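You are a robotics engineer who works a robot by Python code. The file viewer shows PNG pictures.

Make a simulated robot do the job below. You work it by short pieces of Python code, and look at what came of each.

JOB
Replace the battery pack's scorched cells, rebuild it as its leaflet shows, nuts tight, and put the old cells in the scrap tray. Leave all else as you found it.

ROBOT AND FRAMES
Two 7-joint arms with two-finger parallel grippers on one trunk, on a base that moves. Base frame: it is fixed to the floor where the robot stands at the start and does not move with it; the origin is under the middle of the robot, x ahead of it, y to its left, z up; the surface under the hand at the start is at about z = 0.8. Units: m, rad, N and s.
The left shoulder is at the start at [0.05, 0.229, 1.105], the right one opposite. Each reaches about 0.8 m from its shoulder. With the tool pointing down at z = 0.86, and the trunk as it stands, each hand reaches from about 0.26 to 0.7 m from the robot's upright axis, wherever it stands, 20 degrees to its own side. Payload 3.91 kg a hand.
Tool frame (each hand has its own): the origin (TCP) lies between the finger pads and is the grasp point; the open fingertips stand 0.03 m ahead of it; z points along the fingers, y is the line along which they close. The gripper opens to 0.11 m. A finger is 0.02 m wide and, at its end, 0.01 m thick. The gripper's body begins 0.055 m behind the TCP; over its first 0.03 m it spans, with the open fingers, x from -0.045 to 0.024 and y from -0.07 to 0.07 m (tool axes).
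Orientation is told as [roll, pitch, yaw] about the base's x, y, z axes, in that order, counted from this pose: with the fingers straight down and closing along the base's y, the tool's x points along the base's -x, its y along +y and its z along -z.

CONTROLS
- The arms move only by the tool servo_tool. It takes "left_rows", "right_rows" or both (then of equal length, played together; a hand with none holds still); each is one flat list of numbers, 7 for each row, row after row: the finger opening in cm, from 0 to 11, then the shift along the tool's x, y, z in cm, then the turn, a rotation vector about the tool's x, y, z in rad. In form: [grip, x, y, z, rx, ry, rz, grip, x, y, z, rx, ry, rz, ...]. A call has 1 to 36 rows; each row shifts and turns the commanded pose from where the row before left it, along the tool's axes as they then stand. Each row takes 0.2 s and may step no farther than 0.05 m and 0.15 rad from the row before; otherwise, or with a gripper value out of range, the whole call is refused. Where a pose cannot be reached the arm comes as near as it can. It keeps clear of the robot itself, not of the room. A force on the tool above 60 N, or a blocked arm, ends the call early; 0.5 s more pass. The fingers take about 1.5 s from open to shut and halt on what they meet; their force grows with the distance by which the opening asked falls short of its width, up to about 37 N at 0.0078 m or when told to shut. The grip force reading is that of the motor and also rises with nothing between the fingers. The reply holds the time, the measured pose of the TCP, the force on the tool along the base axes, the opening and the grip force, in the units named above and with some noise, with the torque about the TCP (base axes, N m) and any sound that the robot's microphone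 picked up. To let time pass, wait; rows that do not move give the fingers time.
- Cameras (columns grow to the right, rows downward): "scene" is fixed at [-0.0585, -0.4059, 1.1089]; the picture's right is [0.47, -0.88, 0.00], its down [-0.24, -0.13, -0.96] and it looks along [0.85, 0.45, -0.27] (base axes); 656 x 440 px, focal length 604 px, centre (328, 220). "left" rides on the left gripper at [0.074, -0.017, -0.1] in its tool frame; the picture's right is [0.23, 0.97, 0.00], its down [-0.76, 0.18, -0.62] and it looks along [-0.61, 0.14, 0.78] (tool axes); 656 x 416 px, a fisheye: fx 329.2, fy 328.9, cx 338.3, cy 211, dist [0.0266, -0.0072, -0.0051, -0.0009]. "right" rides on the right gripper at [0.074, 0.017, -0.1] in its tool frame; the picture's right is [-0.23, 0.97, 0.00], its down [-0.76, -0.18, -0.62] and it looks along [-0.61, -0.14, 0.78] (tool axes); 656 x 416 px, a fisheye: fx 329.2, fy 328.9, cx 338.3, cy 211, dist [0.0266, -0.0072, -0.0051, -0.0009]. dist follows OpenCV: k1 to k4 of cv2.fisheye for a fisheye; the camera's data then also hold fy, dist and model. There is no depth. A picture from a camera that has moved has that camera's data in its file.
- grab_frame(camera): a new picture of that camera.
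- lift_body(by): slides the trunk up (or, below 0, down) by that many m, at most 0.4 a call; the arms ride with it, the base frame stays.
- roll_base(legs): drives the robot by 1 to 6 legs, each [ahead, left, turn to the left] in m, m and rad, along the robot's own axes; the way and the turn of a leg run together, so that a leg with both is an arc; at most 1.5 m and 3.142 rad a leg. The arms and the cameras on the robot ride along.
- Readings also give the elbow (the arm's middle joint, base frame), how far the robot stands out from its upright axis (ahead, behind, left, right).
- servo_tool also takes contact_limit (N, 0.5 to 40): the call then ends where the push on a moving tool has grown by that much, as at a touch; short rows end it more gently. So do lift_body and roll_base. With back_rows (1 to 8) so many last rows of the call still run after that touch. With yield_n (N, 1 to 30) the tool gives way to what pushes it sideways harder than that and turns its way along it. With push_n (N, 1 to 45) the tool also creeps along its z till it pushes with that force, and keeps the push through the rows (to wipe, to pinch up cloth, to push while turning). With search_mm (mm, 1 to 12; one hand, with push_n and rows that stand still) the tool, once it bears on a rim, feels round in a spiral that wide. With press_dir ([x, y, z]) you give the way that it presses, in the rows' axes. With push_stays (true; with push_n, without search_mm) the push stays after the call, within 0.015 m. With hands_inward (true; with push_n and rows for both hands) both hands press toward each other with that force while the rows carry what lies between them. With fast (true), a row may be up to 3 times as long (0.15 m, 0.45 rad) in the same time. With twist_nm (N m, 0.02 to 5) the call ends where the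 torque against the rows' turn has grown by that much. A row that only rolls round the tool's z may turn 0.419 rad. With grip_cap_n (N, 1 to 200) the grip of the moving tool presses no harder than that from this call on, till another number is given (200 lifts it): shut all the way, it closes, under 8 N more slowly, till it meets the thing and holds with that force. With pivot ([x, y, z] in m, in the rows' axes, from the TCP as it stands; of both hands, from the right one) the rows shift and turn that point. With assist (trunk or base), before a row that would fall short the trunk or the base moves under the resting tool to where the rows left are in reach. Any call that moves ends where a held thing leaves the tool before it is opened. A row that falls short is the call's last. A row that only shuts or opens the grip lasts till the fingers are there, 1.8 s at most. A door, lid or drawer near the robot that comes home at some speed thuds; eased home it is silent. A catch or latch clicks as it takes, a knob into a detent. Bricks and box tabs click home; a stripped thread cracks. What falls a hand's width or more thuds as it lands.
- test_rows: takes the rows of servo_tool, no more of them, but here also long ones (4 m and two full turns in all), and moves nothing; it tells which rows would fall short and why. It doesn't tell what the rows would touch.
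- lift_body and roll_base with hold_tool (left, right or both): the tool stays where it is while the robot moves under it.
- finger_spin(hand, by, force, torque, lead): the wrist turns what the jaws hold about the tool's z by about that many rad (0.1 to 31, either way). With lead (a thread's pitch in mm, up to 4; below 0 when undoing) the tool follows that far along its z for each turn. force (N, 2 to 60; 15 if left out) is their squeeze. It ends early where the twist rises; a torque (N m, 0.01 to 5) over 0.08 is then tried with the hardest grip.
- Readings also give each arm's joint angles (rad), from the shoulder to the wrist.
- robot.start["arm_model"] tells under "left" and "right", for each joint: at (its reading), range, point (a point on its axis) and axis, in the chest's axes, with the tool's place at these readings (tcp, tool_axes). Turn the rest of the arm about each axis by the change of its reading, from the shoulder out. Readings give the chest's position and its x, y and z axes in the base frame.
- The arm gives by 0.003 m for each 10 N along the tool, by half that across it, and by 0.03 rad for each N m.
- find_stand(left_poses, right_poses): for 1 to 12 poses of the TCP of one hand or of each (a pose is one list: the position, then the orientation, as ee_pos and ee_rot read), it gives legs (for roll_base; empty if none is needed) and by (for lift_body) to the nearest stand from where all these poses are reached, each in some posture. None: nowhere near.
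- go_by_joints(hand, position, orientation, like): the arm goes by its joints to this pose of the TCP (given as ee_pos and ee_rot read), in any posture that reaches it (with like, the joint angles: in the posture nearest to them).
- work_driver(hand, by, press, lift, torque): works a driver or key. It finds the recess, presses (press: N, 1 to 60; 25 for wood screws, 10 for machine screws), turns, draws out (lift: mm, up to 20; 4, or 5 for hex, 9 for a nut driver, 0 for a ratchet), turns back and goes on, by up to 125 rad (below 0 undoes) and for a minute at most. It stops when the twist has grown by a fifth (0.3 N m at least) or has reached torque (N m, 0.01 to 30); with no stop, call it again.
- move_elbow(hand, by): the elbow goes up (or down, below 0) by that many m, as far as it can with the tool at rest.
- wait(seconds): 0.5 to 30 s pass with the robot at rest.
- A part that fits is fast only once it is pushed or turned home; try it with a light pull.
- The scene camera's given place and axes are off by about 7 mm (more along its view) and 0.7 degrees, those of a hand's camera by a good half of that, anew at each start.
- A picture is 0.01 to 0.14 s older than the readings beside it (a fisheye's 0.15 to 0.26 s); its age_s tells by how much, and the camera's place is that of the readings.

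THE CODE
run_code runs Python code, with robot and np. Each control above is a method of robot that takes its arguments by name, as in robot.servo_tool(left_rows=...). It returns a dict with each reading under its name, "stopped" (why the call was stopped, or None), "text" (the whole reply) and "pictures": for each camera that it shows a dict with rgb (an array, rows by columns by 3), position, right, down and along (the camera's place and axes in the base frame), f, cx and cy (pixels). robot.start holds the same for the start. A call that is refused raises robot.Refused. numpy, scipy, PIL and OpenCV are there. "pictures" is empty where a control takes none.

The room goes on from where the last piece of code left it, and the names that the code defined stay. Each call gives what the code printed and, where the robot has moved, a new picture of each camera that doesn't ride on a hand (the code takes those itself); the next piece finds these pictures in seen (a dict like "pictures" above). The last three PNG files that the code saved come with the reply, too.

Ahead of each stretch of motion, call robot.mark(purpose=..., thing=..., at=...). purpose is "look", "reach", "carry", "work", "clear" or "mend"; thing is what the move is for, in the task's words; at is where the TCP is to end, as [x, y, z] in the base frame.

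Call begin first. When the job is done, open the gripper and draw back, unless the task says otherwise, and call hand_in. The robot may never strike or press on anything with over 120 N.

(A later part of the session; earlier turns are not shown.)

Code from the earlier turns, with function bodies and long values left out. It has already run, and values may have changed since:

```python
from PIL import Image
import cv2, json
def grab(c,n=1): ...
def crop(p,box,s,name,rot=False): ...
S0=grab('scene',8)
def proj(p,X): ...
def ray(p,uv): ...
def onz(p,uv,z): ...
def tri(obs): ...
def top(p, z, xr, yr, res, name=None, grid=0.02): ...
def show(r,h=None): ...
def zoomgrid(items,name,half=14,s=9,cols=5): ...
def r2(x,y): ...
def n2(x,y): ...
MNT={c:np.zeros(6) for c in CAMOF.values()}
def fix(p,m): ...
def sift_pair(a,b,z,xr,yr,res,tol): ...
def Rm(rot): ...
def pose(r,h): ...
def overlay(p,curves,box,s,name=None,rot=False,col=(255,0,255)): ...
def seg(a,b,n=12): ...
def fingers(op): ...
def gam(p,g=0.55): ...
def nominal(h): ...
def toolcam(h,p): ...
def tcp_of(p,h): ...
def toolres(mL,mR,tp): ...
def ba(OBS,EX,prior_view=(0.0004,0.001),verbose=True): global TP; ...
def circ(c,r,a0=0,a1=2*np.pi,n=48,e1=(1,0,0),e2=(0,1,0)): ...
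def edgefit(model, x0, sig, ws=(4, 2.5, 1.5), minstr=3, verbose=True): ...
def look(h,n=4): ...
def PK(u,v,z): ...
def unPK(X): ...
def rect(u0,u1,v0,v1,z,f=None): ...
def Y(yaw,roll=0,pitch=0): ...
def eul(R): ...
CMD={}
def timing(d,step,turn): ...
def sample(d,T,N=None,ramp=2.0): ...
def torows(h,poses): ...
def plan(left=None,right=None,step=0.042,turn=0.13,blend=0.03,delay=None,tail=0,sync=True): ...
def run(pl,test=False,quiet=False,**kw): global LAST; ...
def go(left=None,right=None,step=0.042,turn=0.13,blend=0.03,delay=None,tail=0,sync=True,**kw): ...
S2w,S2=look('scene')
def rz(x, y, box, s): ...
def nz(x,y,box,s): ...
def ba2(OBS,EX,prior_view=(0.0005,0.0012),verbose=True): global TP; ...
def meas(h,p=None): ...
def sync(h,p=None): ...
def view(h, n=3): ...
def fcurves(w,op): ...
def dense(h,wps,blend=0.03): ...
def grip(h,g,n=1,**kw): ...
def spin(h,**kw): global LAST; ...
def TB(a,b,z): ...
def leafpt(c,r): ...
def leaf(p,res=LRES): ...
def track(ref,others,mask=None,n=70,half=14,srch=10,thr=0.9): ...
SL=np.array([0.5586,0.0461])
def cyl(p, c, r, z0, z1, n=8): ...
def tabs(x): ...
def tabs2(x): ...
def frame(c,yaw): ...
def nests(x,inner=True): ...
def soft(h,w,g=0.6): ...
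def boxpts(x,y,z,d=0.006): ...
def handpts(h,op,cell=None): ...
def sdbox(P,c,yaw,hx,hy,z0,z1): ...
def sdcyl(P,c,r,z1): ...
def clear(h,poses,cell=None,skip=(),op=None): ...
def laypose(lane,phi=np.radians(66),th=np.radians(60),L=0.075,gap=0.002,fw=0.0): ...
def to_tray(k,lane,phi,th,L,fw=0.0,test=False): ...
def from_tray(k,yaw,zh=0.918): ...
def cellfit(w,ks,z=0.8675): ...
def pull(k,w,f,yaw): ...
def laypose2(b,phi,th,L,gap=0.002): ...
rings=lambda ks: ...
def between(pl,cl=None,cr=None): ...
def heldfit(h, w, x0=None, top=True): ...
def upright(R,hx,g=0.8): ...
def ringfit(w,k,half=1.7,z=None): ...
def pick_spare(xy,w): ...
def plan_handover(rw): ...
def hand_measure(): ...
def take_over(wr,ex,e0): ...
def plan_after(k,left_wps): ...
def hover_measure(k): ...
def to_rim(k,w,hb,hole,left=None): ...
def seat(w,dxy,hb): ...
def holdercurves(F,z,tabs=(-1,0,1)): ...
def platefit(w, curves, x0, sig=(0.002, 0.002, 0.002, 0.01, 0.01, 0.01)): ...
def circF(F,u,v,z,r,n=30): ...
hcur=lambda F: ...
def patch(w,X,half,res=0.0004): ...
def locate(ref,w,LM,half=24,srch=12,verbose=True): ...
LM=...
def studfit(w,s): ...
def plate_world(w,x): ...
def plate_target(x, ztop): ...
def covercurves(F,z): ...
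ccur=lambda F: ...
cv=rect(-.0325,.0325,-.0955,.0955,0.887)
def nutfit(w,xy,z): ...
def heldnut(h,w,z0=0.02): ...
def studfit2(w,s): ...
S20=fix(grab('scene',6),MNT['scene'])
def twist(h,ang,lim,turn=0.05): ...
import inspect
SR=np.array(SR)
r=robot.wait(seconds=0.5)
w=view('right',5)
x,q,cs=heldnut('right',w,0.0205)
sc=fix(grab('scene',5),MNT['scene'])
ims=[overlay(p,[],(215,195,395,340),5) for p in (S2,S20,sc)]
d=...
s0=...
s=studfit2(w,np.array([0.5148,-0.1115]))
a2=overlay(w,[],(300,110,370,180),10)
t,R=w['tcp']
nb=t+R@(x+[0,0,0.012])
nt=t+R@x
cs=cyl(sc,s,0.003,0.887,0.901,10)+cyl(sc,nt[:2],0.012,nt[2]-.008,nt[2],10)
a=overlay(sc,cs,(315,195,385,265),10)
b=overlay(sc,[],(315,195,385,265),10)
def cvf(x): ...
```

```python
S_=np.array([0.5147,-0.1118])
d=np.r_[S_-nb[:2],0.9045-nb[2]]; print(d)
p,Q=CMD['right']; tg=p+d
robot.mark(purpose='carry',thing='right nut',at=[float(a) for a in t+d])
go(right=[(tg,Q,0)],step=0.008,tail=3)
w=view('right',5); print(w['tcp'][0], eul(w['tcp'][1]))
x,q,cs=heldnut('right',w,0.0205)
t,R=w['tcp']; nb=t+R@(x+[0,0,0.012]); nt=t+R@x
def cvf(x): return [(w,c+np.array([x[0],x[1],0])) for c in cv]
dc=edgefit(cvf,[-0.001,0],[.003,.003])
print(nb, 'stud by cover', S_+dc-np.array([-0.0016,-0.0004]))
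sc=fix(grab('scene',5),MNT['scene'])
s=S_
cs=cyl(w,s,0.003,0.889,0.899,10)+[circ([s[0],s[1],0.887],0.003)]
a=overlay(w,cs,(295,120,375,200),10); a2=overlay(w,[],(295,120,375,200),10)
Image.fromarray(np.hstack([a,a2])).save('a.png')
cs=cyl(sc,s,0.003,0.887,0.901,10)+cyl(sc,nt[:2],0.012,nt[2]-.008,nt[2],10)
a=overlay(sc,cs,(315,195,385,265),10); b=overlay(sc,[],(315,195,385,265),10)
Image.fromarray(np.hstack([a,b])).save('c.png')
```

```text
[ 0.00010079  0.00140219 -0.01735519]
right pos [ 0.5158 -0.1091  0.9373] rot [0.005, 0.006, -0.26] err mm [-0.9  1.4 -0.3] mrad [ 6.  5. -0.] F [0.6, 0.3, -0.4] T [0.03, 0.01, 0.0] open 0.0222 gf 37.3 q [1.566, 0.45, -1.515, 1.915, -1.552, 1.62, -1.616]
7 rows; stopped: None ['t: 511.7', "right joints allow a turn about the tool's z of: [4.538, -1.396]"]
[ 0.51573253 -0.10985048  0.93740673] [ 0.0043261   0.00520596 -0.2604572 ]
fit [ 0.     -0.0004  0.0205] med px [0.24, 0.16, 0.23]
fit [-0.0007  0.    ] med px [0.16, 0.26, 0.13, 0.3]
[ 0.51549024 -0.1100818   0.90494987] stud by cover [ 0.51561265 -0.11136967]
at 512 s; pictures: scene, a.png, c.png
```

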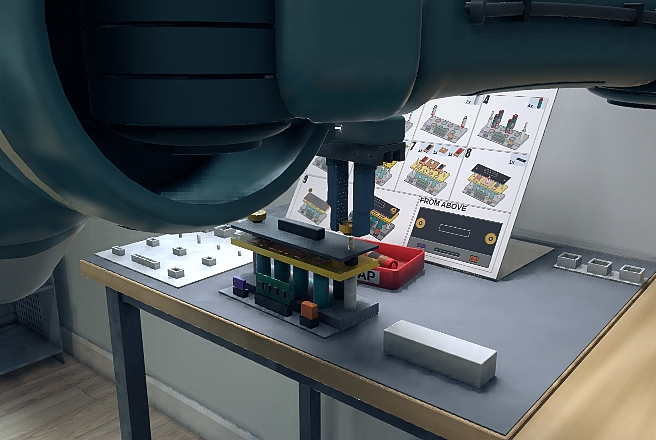

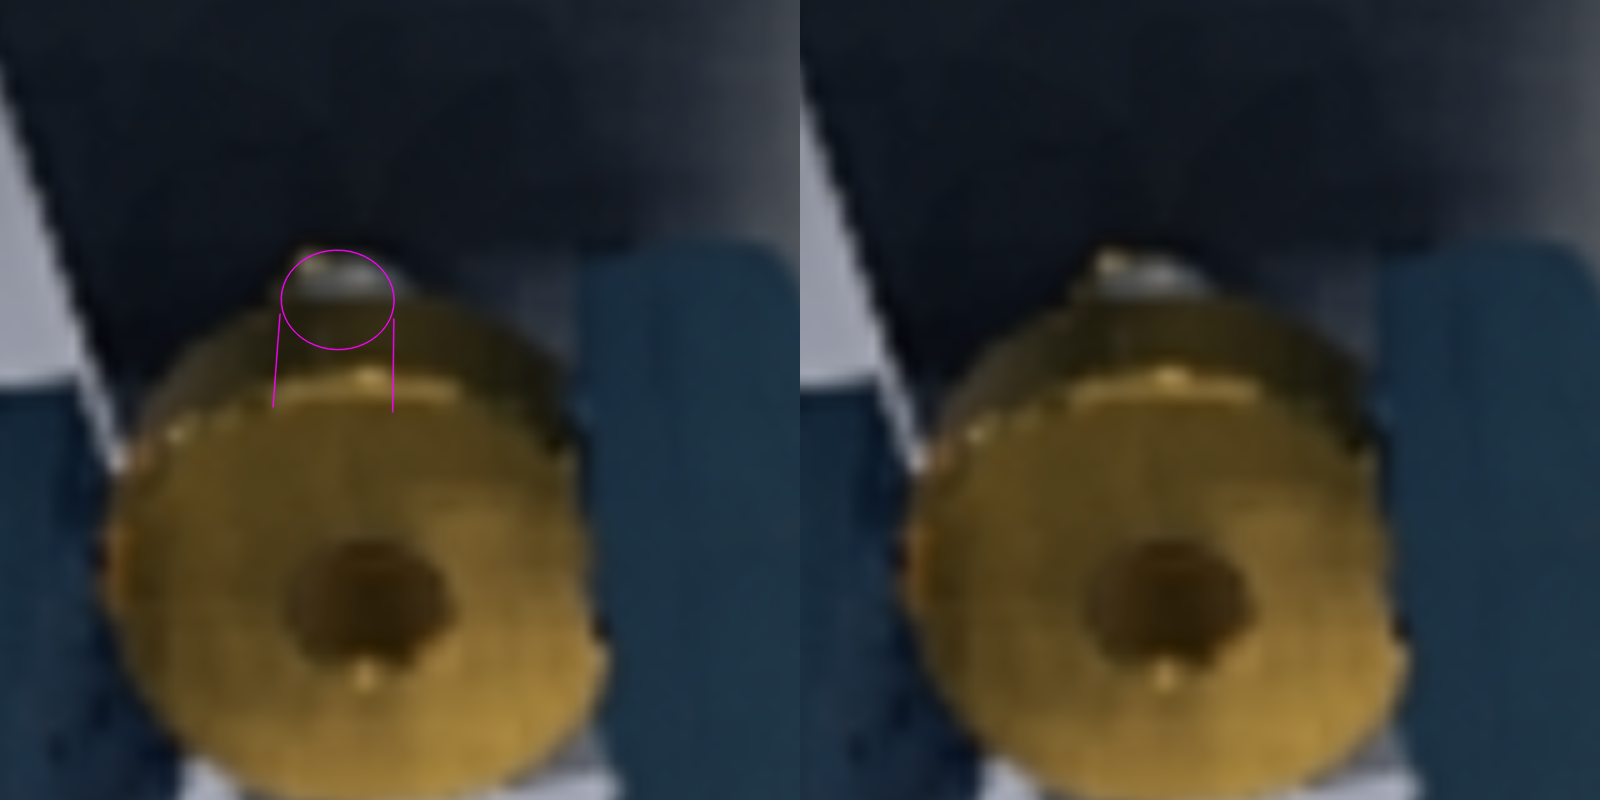

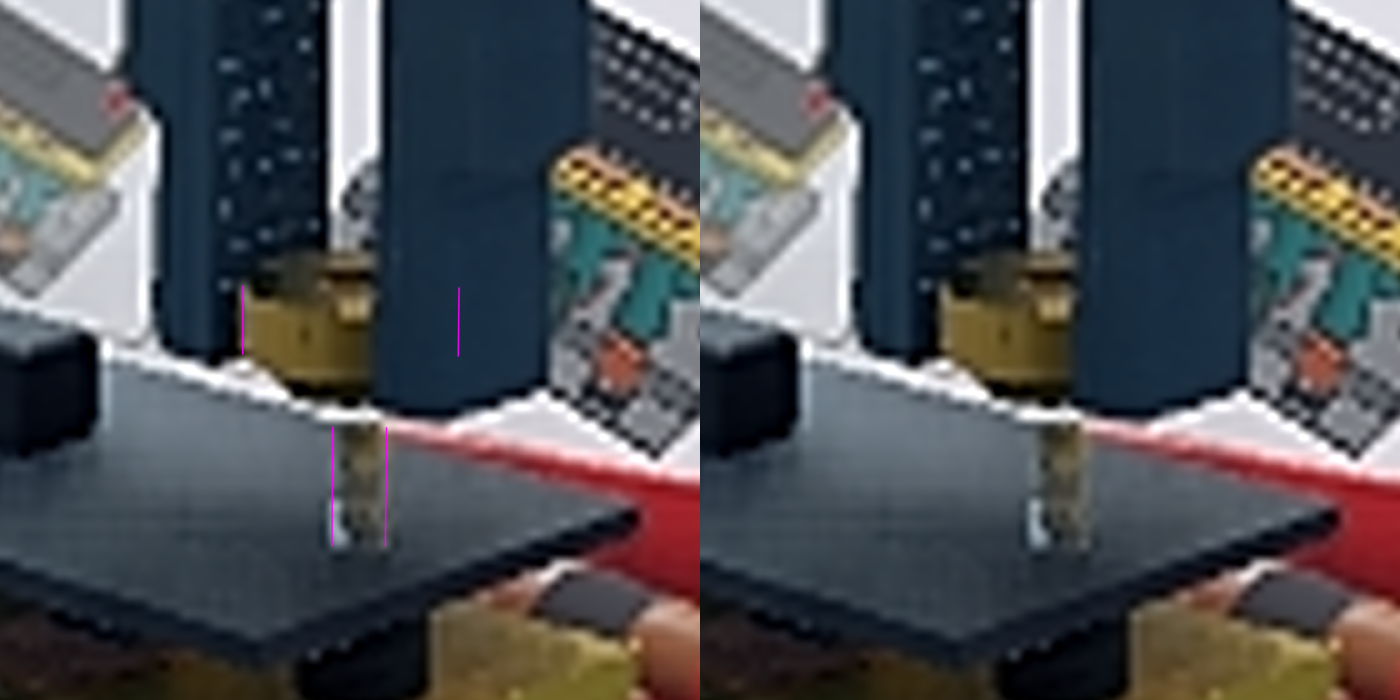

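```python
def chk():
    global w,x,t,R,nb,nt,dc,sc
    w=view('right',5); x,q,cs=heldnut('right',w,0.0205)
    t,R=w['tcp']; nb=t+R@(x+[0,0,0.012]); nt=t+R@x
    dc=edgefit(lambda y:[(w,c+np.array([y[0],y[1],0])) for c in cv],[-0.001,0],[.003,.003])
    st=S_+dc-np.array([-0.0016,-0.0004]); print('nut',nb,'stud',st,'to go mm',((st-nb[:2])*1e3).round(2))
    sc=fix(grab('scene',5),MNT['scene'])
    cs=cyl(sc,S_,0.003,0.887,0.901,10)+cyl(sc,S_,0.012,nt[2]-.008,nt[2],10)
    a=overlay(sc,cs,(315,200,385,270),10); b=overlay(w,[],(295,130,365,200),10)
    Image.fromarray(np.hstack([a,b])).save('c.png')
    return st-nb[:2]
p,Q=CMD['right']; tg=p+[0.0001,-0.0012,-0.002]
robot.mark(purpose='carry',thing='right nut',at=[float(a) for a in tg])
go(right=[(tg,Q,0)],step=0.003,tail=2)
e=chk()
```

```text
right pos [ 0.5164 -0.1108  0.936 ] rot [0.005, 0.006, -0.26] err mm [-0.4  0.9  0.4] mrad [ 6.  5. -0.] F [-0.3, -0.6, -0.3] T [-0.02, 0.01, 0.01] open 0.0222 gf 37.1 q [1.564, 0.454, -1.517, 1.913, -1.555, 1.618, -1.62]
4 rows; stopped: None ['t: 512.6', "right joints allow a turn about the tool's z of: [4.538, -1.396]"]
fit [ 0.0001 -0.0004  0.0203] med px [0.22, 0.21, 0.35]
fit [-0.0007  0.    ] med px [0.13, 0.07, 0.12, 0.27]
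nut [ 0.51639615 -0.11144805  0.90354764] stud [ 0.51559633 -0.11137666] to go mm [-0.8   0.07]
at 513 s; pictures: scene, c.png
```

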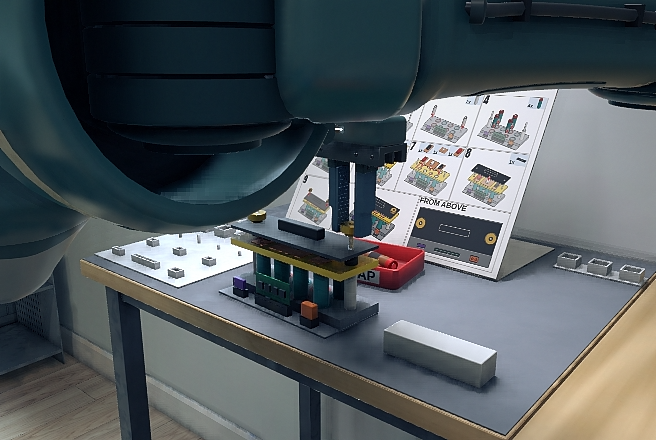

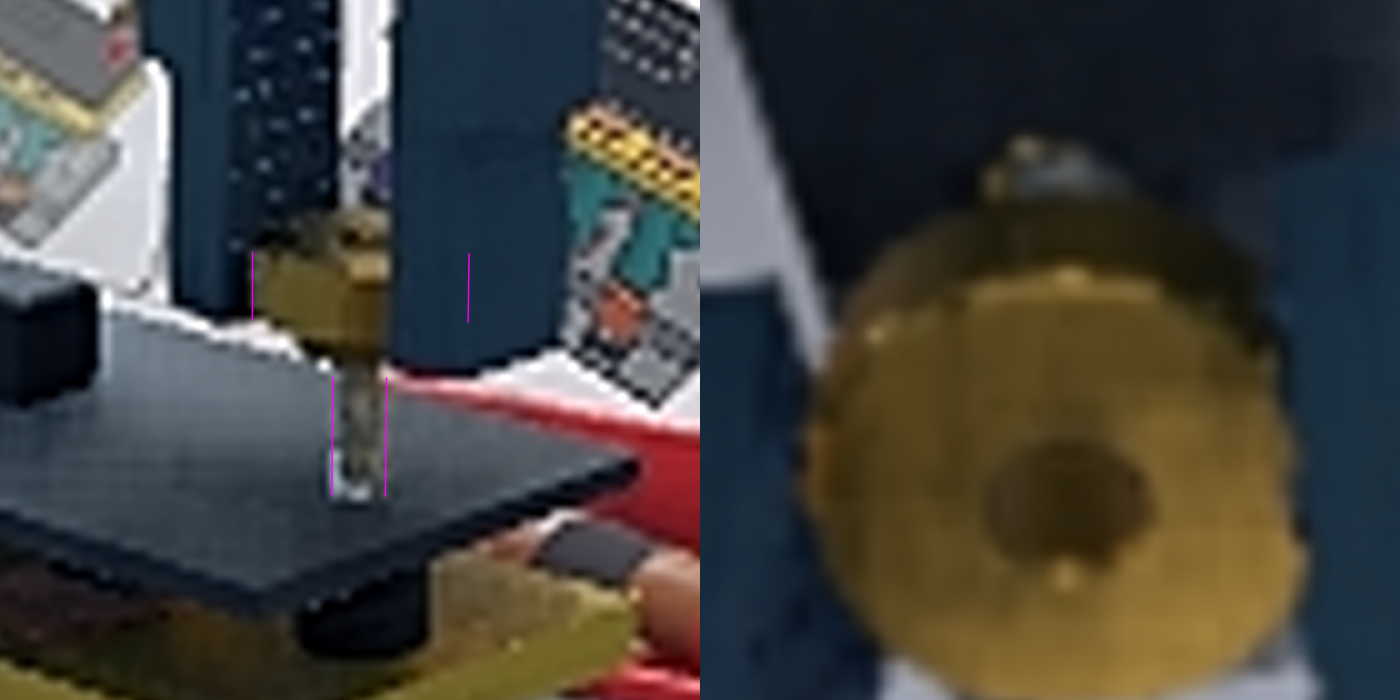

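```python
p,Q=CMD['right']; p1=p+[-0.0006,0,-0.001]; tg=np.r_[p1[:2],0.9215]
robot.mark(purpose='carry',thing='right nut',at=[float(a) for a in tg])
r=go(right=[(p1,Q,0),(tg,Q,0)],step=0.002,blend=0.0005,contact_limit=3,tail=1)
e=chk(); print(nt)
```

```text
right pos [ 0.5146 -0.1104  0.9329] rot [0.005, 0.006, -0.26] err mm [-1.6  1.3 11.4] mrad [ 6.  5. -0.] F [-0.3, 0.0, -0.4] T [-0.03, 0.0, 0.02] open 0.0222 gf 36.8 q [1.559, 0.454, -1.52, 1.915, -1.562, 1.614, -1.618]
10 rows; stopped: stopped in row 5 (right hand): the force on the tool changed by as much as was asked; the commanded pose now lies on the row's line, as far along as the tool got ['t: 514.1', "right joints allow a turn about the tool's z of: [4.538, -1.396]", "stopped in row 5 (right hand): the force on the tool changed by as much as was asked; the commanded pose now lies on the row's line, as far along as the tool got"]
fit [ 0.0002 -0.0005  0.02  ] med px [0.19, 0.23, 0.37]
fit [-0.0015 -0.0003] med px [0.2, 0.11, 0.29, 0.2]
nut [ 0.5148201  -0.11133123  0.90090434] stud [ 0.51476279 -0.11171204] to go mm [-0.06 -0.38]
[ 0.51486537 -0.1113871   0.91290413]
at 514 s; pictures: scene, c.png
```

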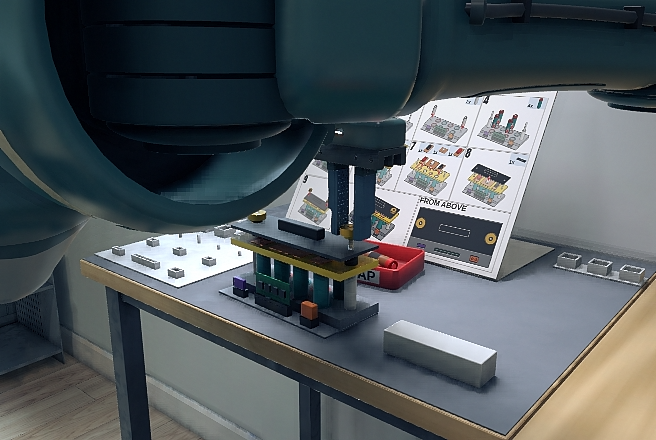

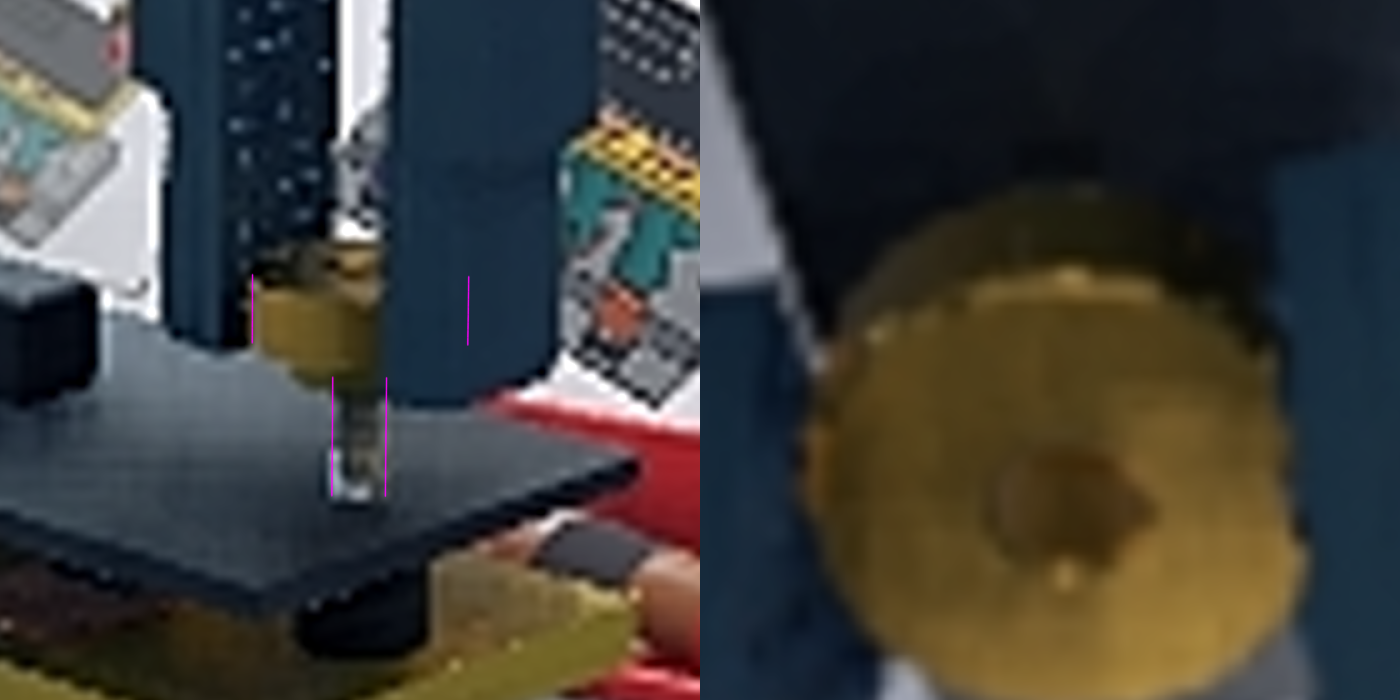

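```python
p,Q=CMD['right']; p1=p+[0.0001,-0.0009,0.0003]; tg=np.r_[p1[:2],0.9215]
robot.mark(purpose='carry',thing='right nut',at=[float(a) for a in tg])
go(right=[(p1,Q,0)],step=0.002,tail=1,quiet=True)
r=go(right=[(tg,Q,0)],step=0.002,contact_limit=3,tail=1)
e=chk(); print(nt)
```

```text
right pos [ 0.5162 -0.112   0.9244] rot [0.005, 0.006, -0.26] err mm [ 1.5 -0.7  2.9] mrad [0. 0. 0.] F [-0.1, 0.4, -0.3] T [-0.03, 0.04, -0.02] open 0.0222 gf 36.7 q [1.543, 0.457, -1.532, 1.918, -1.581, 1.6, -1.621]
9 rows; stopped: stopped in row 8 (right hand): the force on the tool changed by as much as was asked; the commanded pose now lies on the row's line, as far along as the tool got ['t: 516.8', "right joints allow a turn about the tool's z of: [4.538, -1.222]", "stopped in row 8 (right hand): the force on the tool changed by as much as was asked; the commanded pose now lies on the row's line, as far along as the tool got"]
fit [-0.0002 -0.      0.0207] med px [0.2, 0.43, 0.23]
fit [-0.0009 -0.0009] med px [0.14, 0.11, 0.12, 0.1]
nut [ 0.51618412 -0.11216664  0.89110226] stud [ 0.51536143 -0.11232008] to go mm [-0.82 -0.15]
[ 0.51623271 -0.11221996  0.90310204]
at 517 s; pictures: scene, c.png
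```

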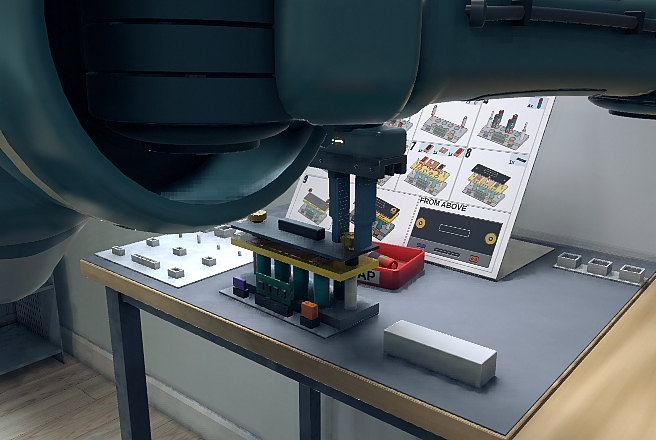

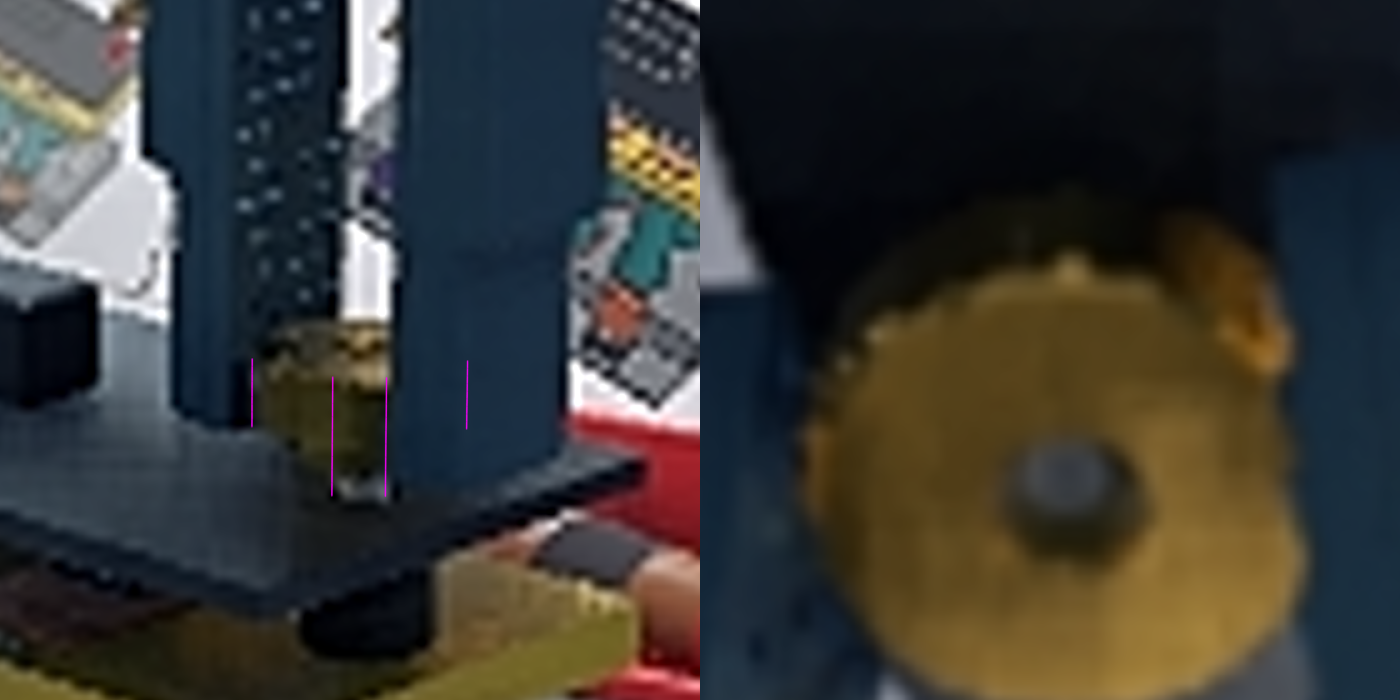

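```python
robot.mark(purpose='work',thing='right nut',at=[0.516,-0.112,0.921])
r=spin('right',by=31,lead=0.75,force=20,torque=0.3)
w=view('right',5); x,q,cs=heldnut('right',w,0.0215); t,R=w['tcp']; print(t,eul(R),t+R@x)
sc=fix(grab('scene',5),MNT['scene'])
a=overlay(sc,[],(315,200,385,270),10); b=overlay(w,[],(285,120,375,210),700/90)
Image.fromarray(np.hstack([a,b[:700,:700]])).save('c.png') if b.shape[0]>=700 else Image.fromarray(b).save('c.png')
```

```text
t: 581.8
right_ee_pos: [0.5142, -0.1117, 0.9196]
right_ee_rot: [-0.019, -0.002, 1.825]
right_ft_force: [-0.3, -0.1, 0.3]
right_mean force: [0.15, -0.11, 0.02]
right_ft_torque: [0.03, 0.01, 0.02]
right_opening: 0.0356
right_grip_force: 0.1
right_joint angles: [1.311, 0.435, -1.295, 1.939, -1.751, 1.796, 2.569]
right_elbow: [0.4006, -0.3824, 1.041]
fingers rolled: 23.038
strokes: 8
fit [-0.0006 -0.0001  0.0204] med px [0.11, 0.2, 0.45]
[ 0.51447938 -0.11169006  0.91947678] [-1.83023916e-02 -1.20423709e-03  1.82425308e+00] [ 0.5148294  -0.11098918  0.89912526]
at 582 s; pictures: scene, c.png
```

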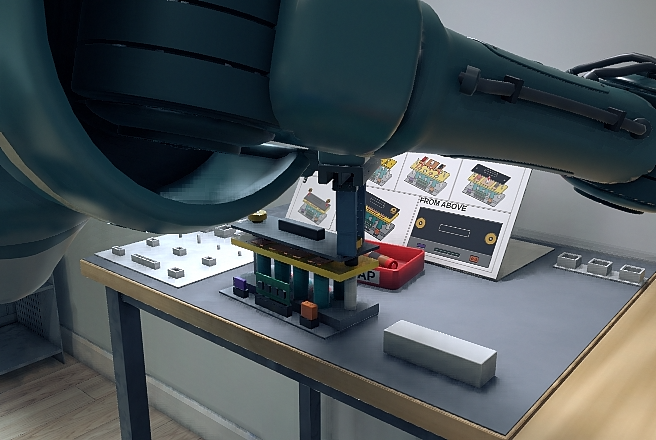

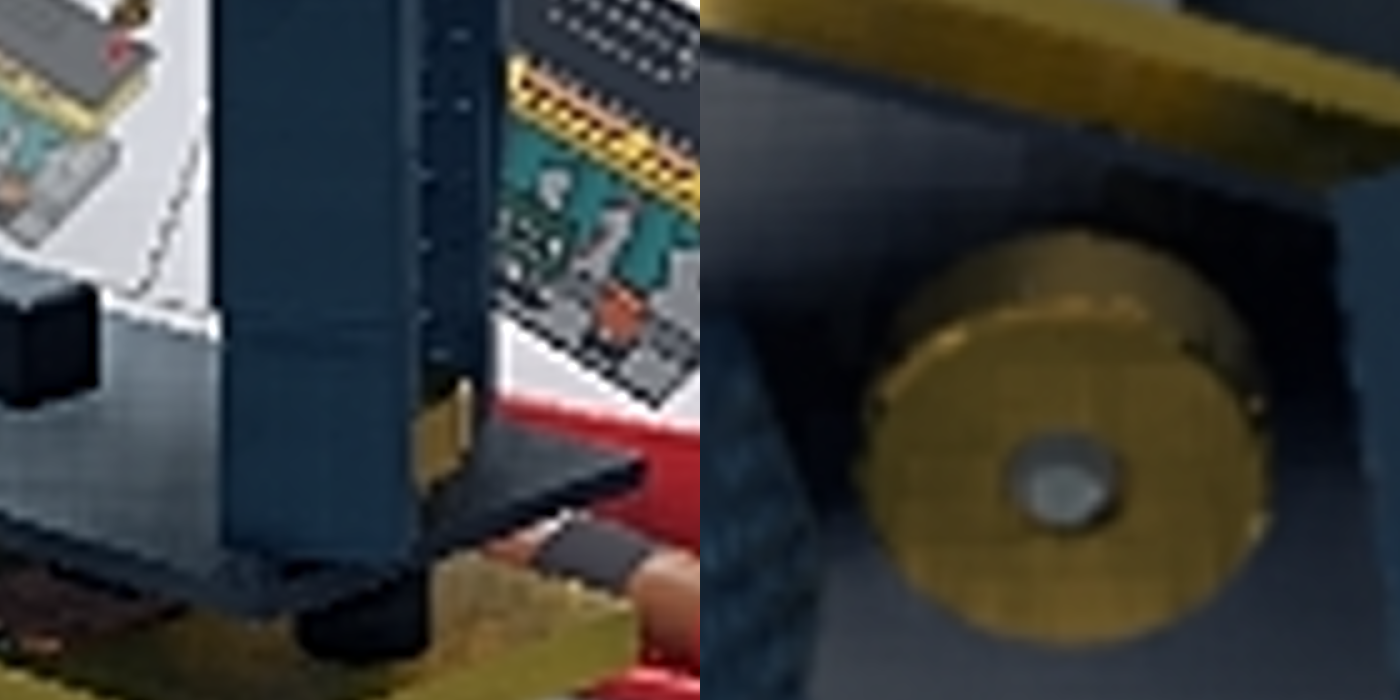

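```python
robot.mark(purpose='work',thing='right nut',at=[float(a) for a in t])
grip('right',0,2)
r=twist('right',0.2,0.7,turn=0.04)
print([l for l in r['text'].split('\n') if 'mean' in l or 'sound' in l or 'heard' in l])
```

```text
right pos [ 0.5142 -0.1117  0.9196] rot [-0.019, -0.002, 1.825] err mm [-0.3 -0.   0.1] mrad [ 1. -0.  1.] F [0.2, 0.0, 0.5] T [0.0, 0.03, -0.05] open 0.0222 gf 37.7 q [1.311, 0.435, -1.295, 1.939, -1.751, 1.796, 2.569]
2 rows; stopped: None ['t: 582.8', "right joints allow a turn about the tool's z of: [0.349, -5.585]"]
right pos [ 0.5142 -0.1116  0.9196] rot [-0.015, -0.001, 1.63] err mm [-0.3  0.1  0.1] mrad [-4.  2.  6.] F [-0.1, 0.7, -3.0] T [-0.06, -0.01, 0.0] open 0.0222 gf 36.7 q [1.342, 0.438, -1.33, 1.939, -1.731, 1.77, 2.772]
9 rows; stopped: None ['t: 585.1', "right joints allow a turn about the tool's z of: [0.175, -5.76]"]
['left_mean force: [0.26, 0.13, 0.0]', 'right_mean force: [-0.37, 0.43, -0.48]']
at 585 s; pictures: scene
```

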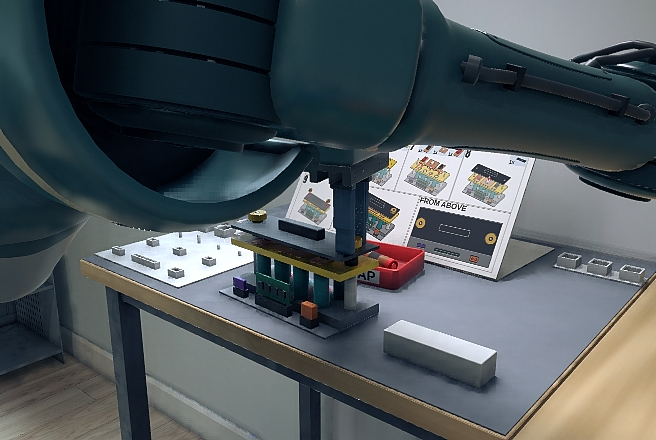

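```python
robot.mark(purpose='work',thing='right nut',at=[0.5145,-0.1117,0.919])
r=spin('right',by=7,lead=0.6,force=37,torque=0.3)
w=view('right',5); x,q,cs=heldnut('right',w,0.0205); t,R=w['tcp']; print(t,eul(R),t+R@x)
sc=fix(grab('scene',5),MNT['scene'])
a=overlay(sc,[],(315,200,385,270),10); b=overlay(w,[],(280,115,380,215),7)
Image.fromarray(np.hstack([a,b])).save('c.png')
```

```text
t: 607.7
right_ee_pos: [0.5143, -0.1118, 0.9191]
right_ee_rot: [0.001, 0.016, -3.01]
right_ft_force: [-0.2, 0.1, 0.0]
right_mean force: [0.22, -0.19, 0.03]
right_ft_torque: [0.0, 0.02, 0.04]
right_opening: 0.0353
right_grip_force: 0.0
right_joint angles: [1.382, 0.449, -1.377, 1.937, -1.705, 1.728, 1.129]
right_elbow: [0.4001, -0.3887, 1.0639]
fingers rolled: 2.234
strokes: 3
stopped: the twist at the wrist rose to the torque asked for
fit [-0.0004 -0.0004  0.0199] med px [0.14, 0.15, 0.4]
[ 0.51482132 -0.1119388   0.91850218] [ 6.71035993e-04  1.54893463e-02 -3.01036785e+00] [ 0.51471901 -0.11159368  0.8985871 ]
at 608 s; pictures: scene, c.png
```

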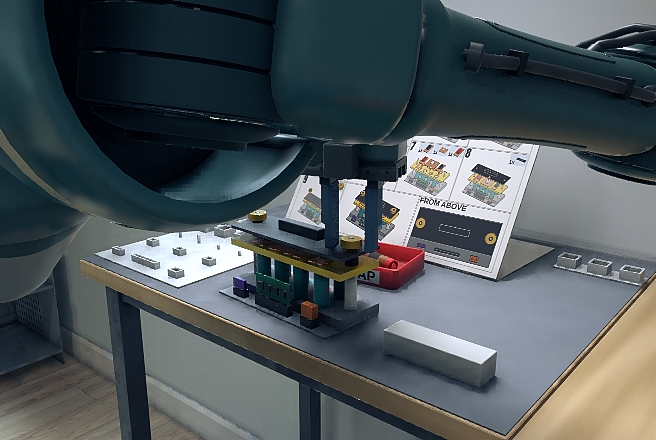

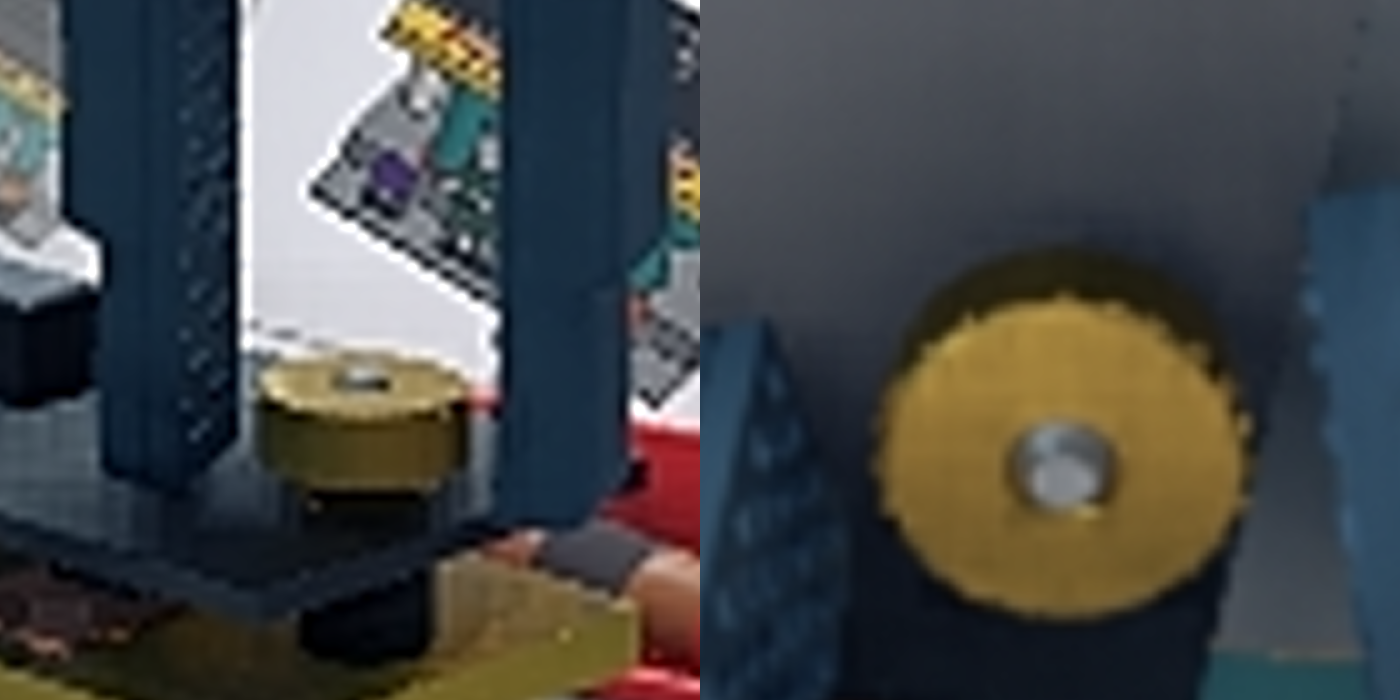

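```python
sc=fix(grab('scene',6),MNT['scene'])
box=(222,195,392,340)
ims=[overlay(p,[],box,5) for p in (S0,sc)]
Image.fromarray(np.hstack(ims)).save('a.png')
g=[cv2.cvtColor(i,cv2.COLOR_RGB2GRAY) for i in ims]
Image.fromarray(np.dstack([g[0],g[1],g[1]])).save('b.png')
a=np.hstack([overlay(p,[],(240,200,280,235),12) for p in (S0,sc)]); b=np.hstack([overlay(p,[],(332,225,372,260),12) for p in (S0,sc)])
Image.fromarray(np.vstack([a,b])).save('c.png')
```

```text
at 608 s; pictures: a.png, b.png, c.png
```

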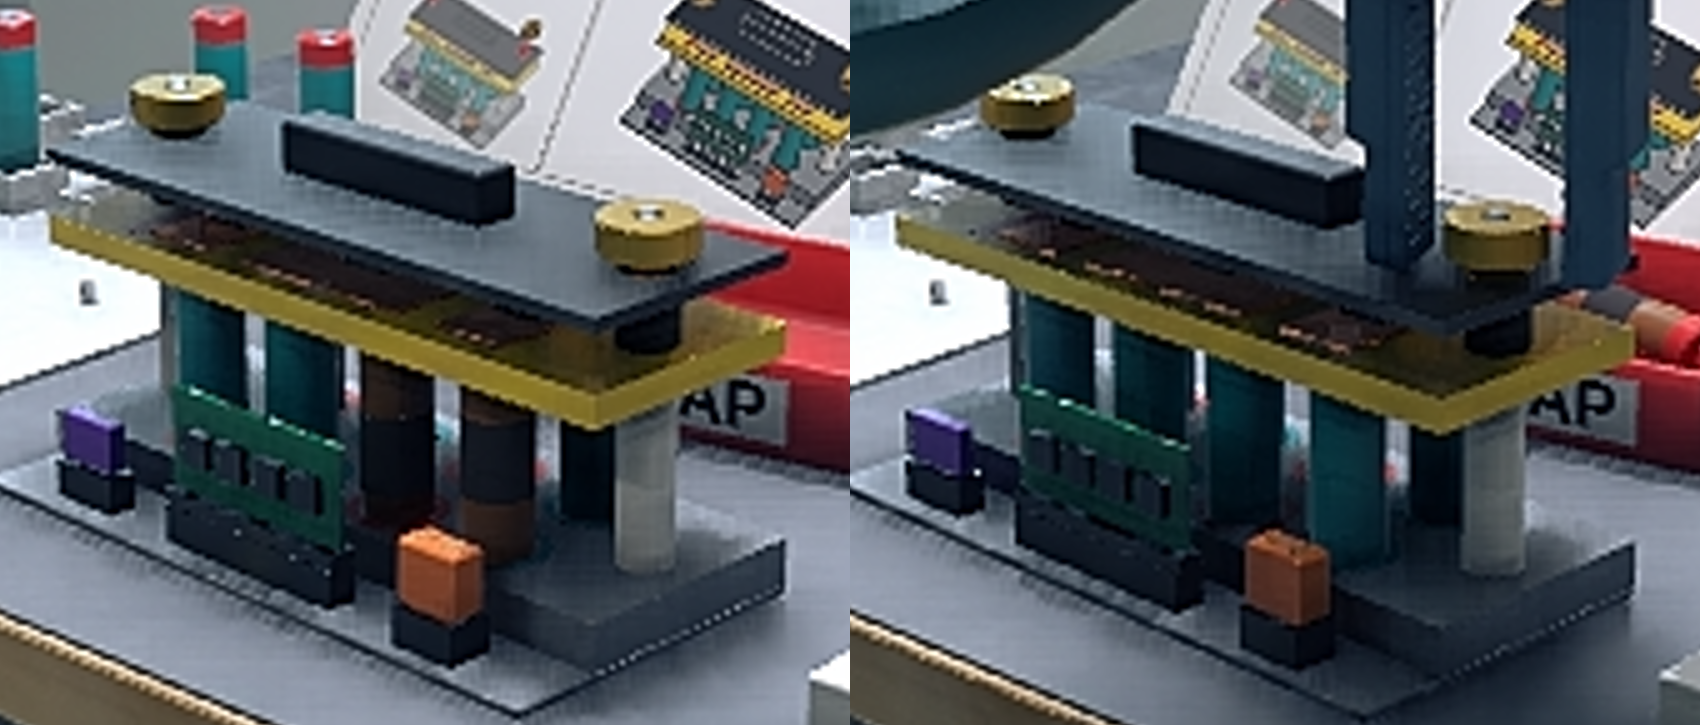

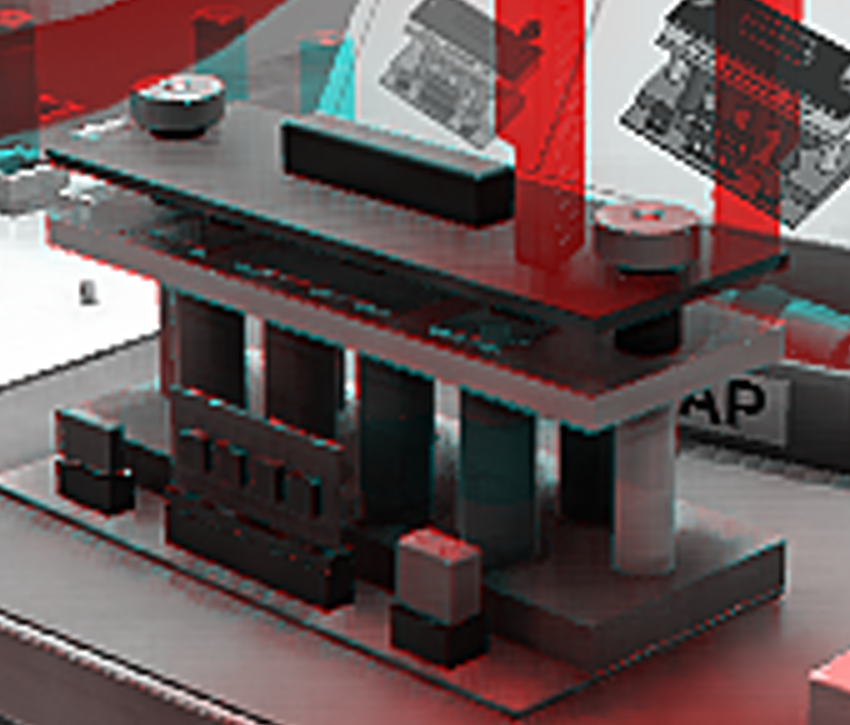

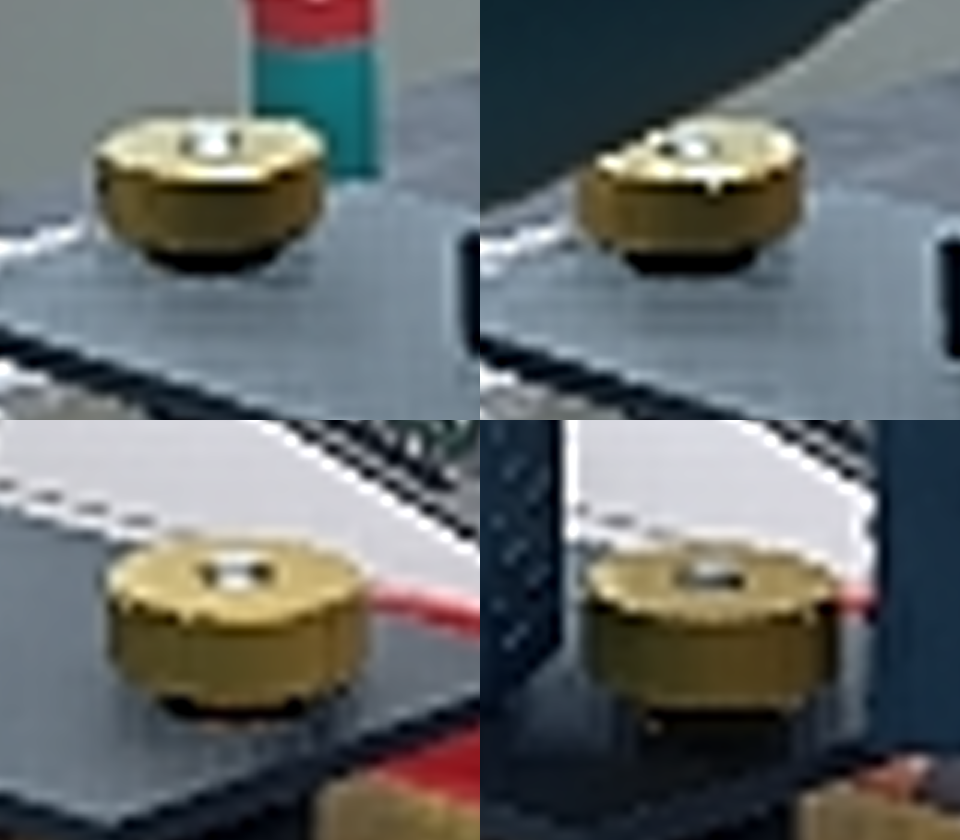

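```python
p,Q=CMD['right']; end=np.array([0.50,-0.20,1.03])
pl=plan(right=[(p+[0,0,0.06],Q,3.6),(end,Q,5.0)],step=0.035,tail=2)
between(pl); run(pl,test=True)
robot.mark(purpose='clear',thing='right nut',at=[float(a) for a in end])
run(pl)
wr=view('right',4); wl=view('left',4); sc=fix(grab('scene',4),MNT['scene'])
Image.fromarray(cv2.resize(wr['rgb'],None,fx=2,fy=2,interpolation=cv2.INTER_CUBIC)).save('a.png')
Image.fromarray(cv2.resize(wl['rgb'],None,fx=2,fy=2,interpolation=cv2.INTER_CUBIC)).save('b.png')
Image.fromarray(np.vstack([overlay(p_,[],(70,150,656,420),2.5) for p_ in (S0,sc)])).save('c.png')
```

```text
between mm [154. 148. 154. 179. 206. 226. 233. 233. 233.]
every row is in reach
right pos [ 0.4969 -0.2002  1.0312] rot [-0.001, 0.014, -3.01] err mm [-3.1 -0.2  1.2] mrad [1. 2. 0.] F [-0.1, 0.6, -0.3] T [0.0, 0.02, -0.01] open 0.0504 gf 0.0 q [1.723, 0.721, -1.36, 1.991, -1.347, 1.796, 0.977]
9 rows; stopped: None ['t: 609.6', "right joints allow a turn about the tool's z of: [2.094, -4.014]"]
at 610 s; pictures: scene, a.png, b.png, c.png
```

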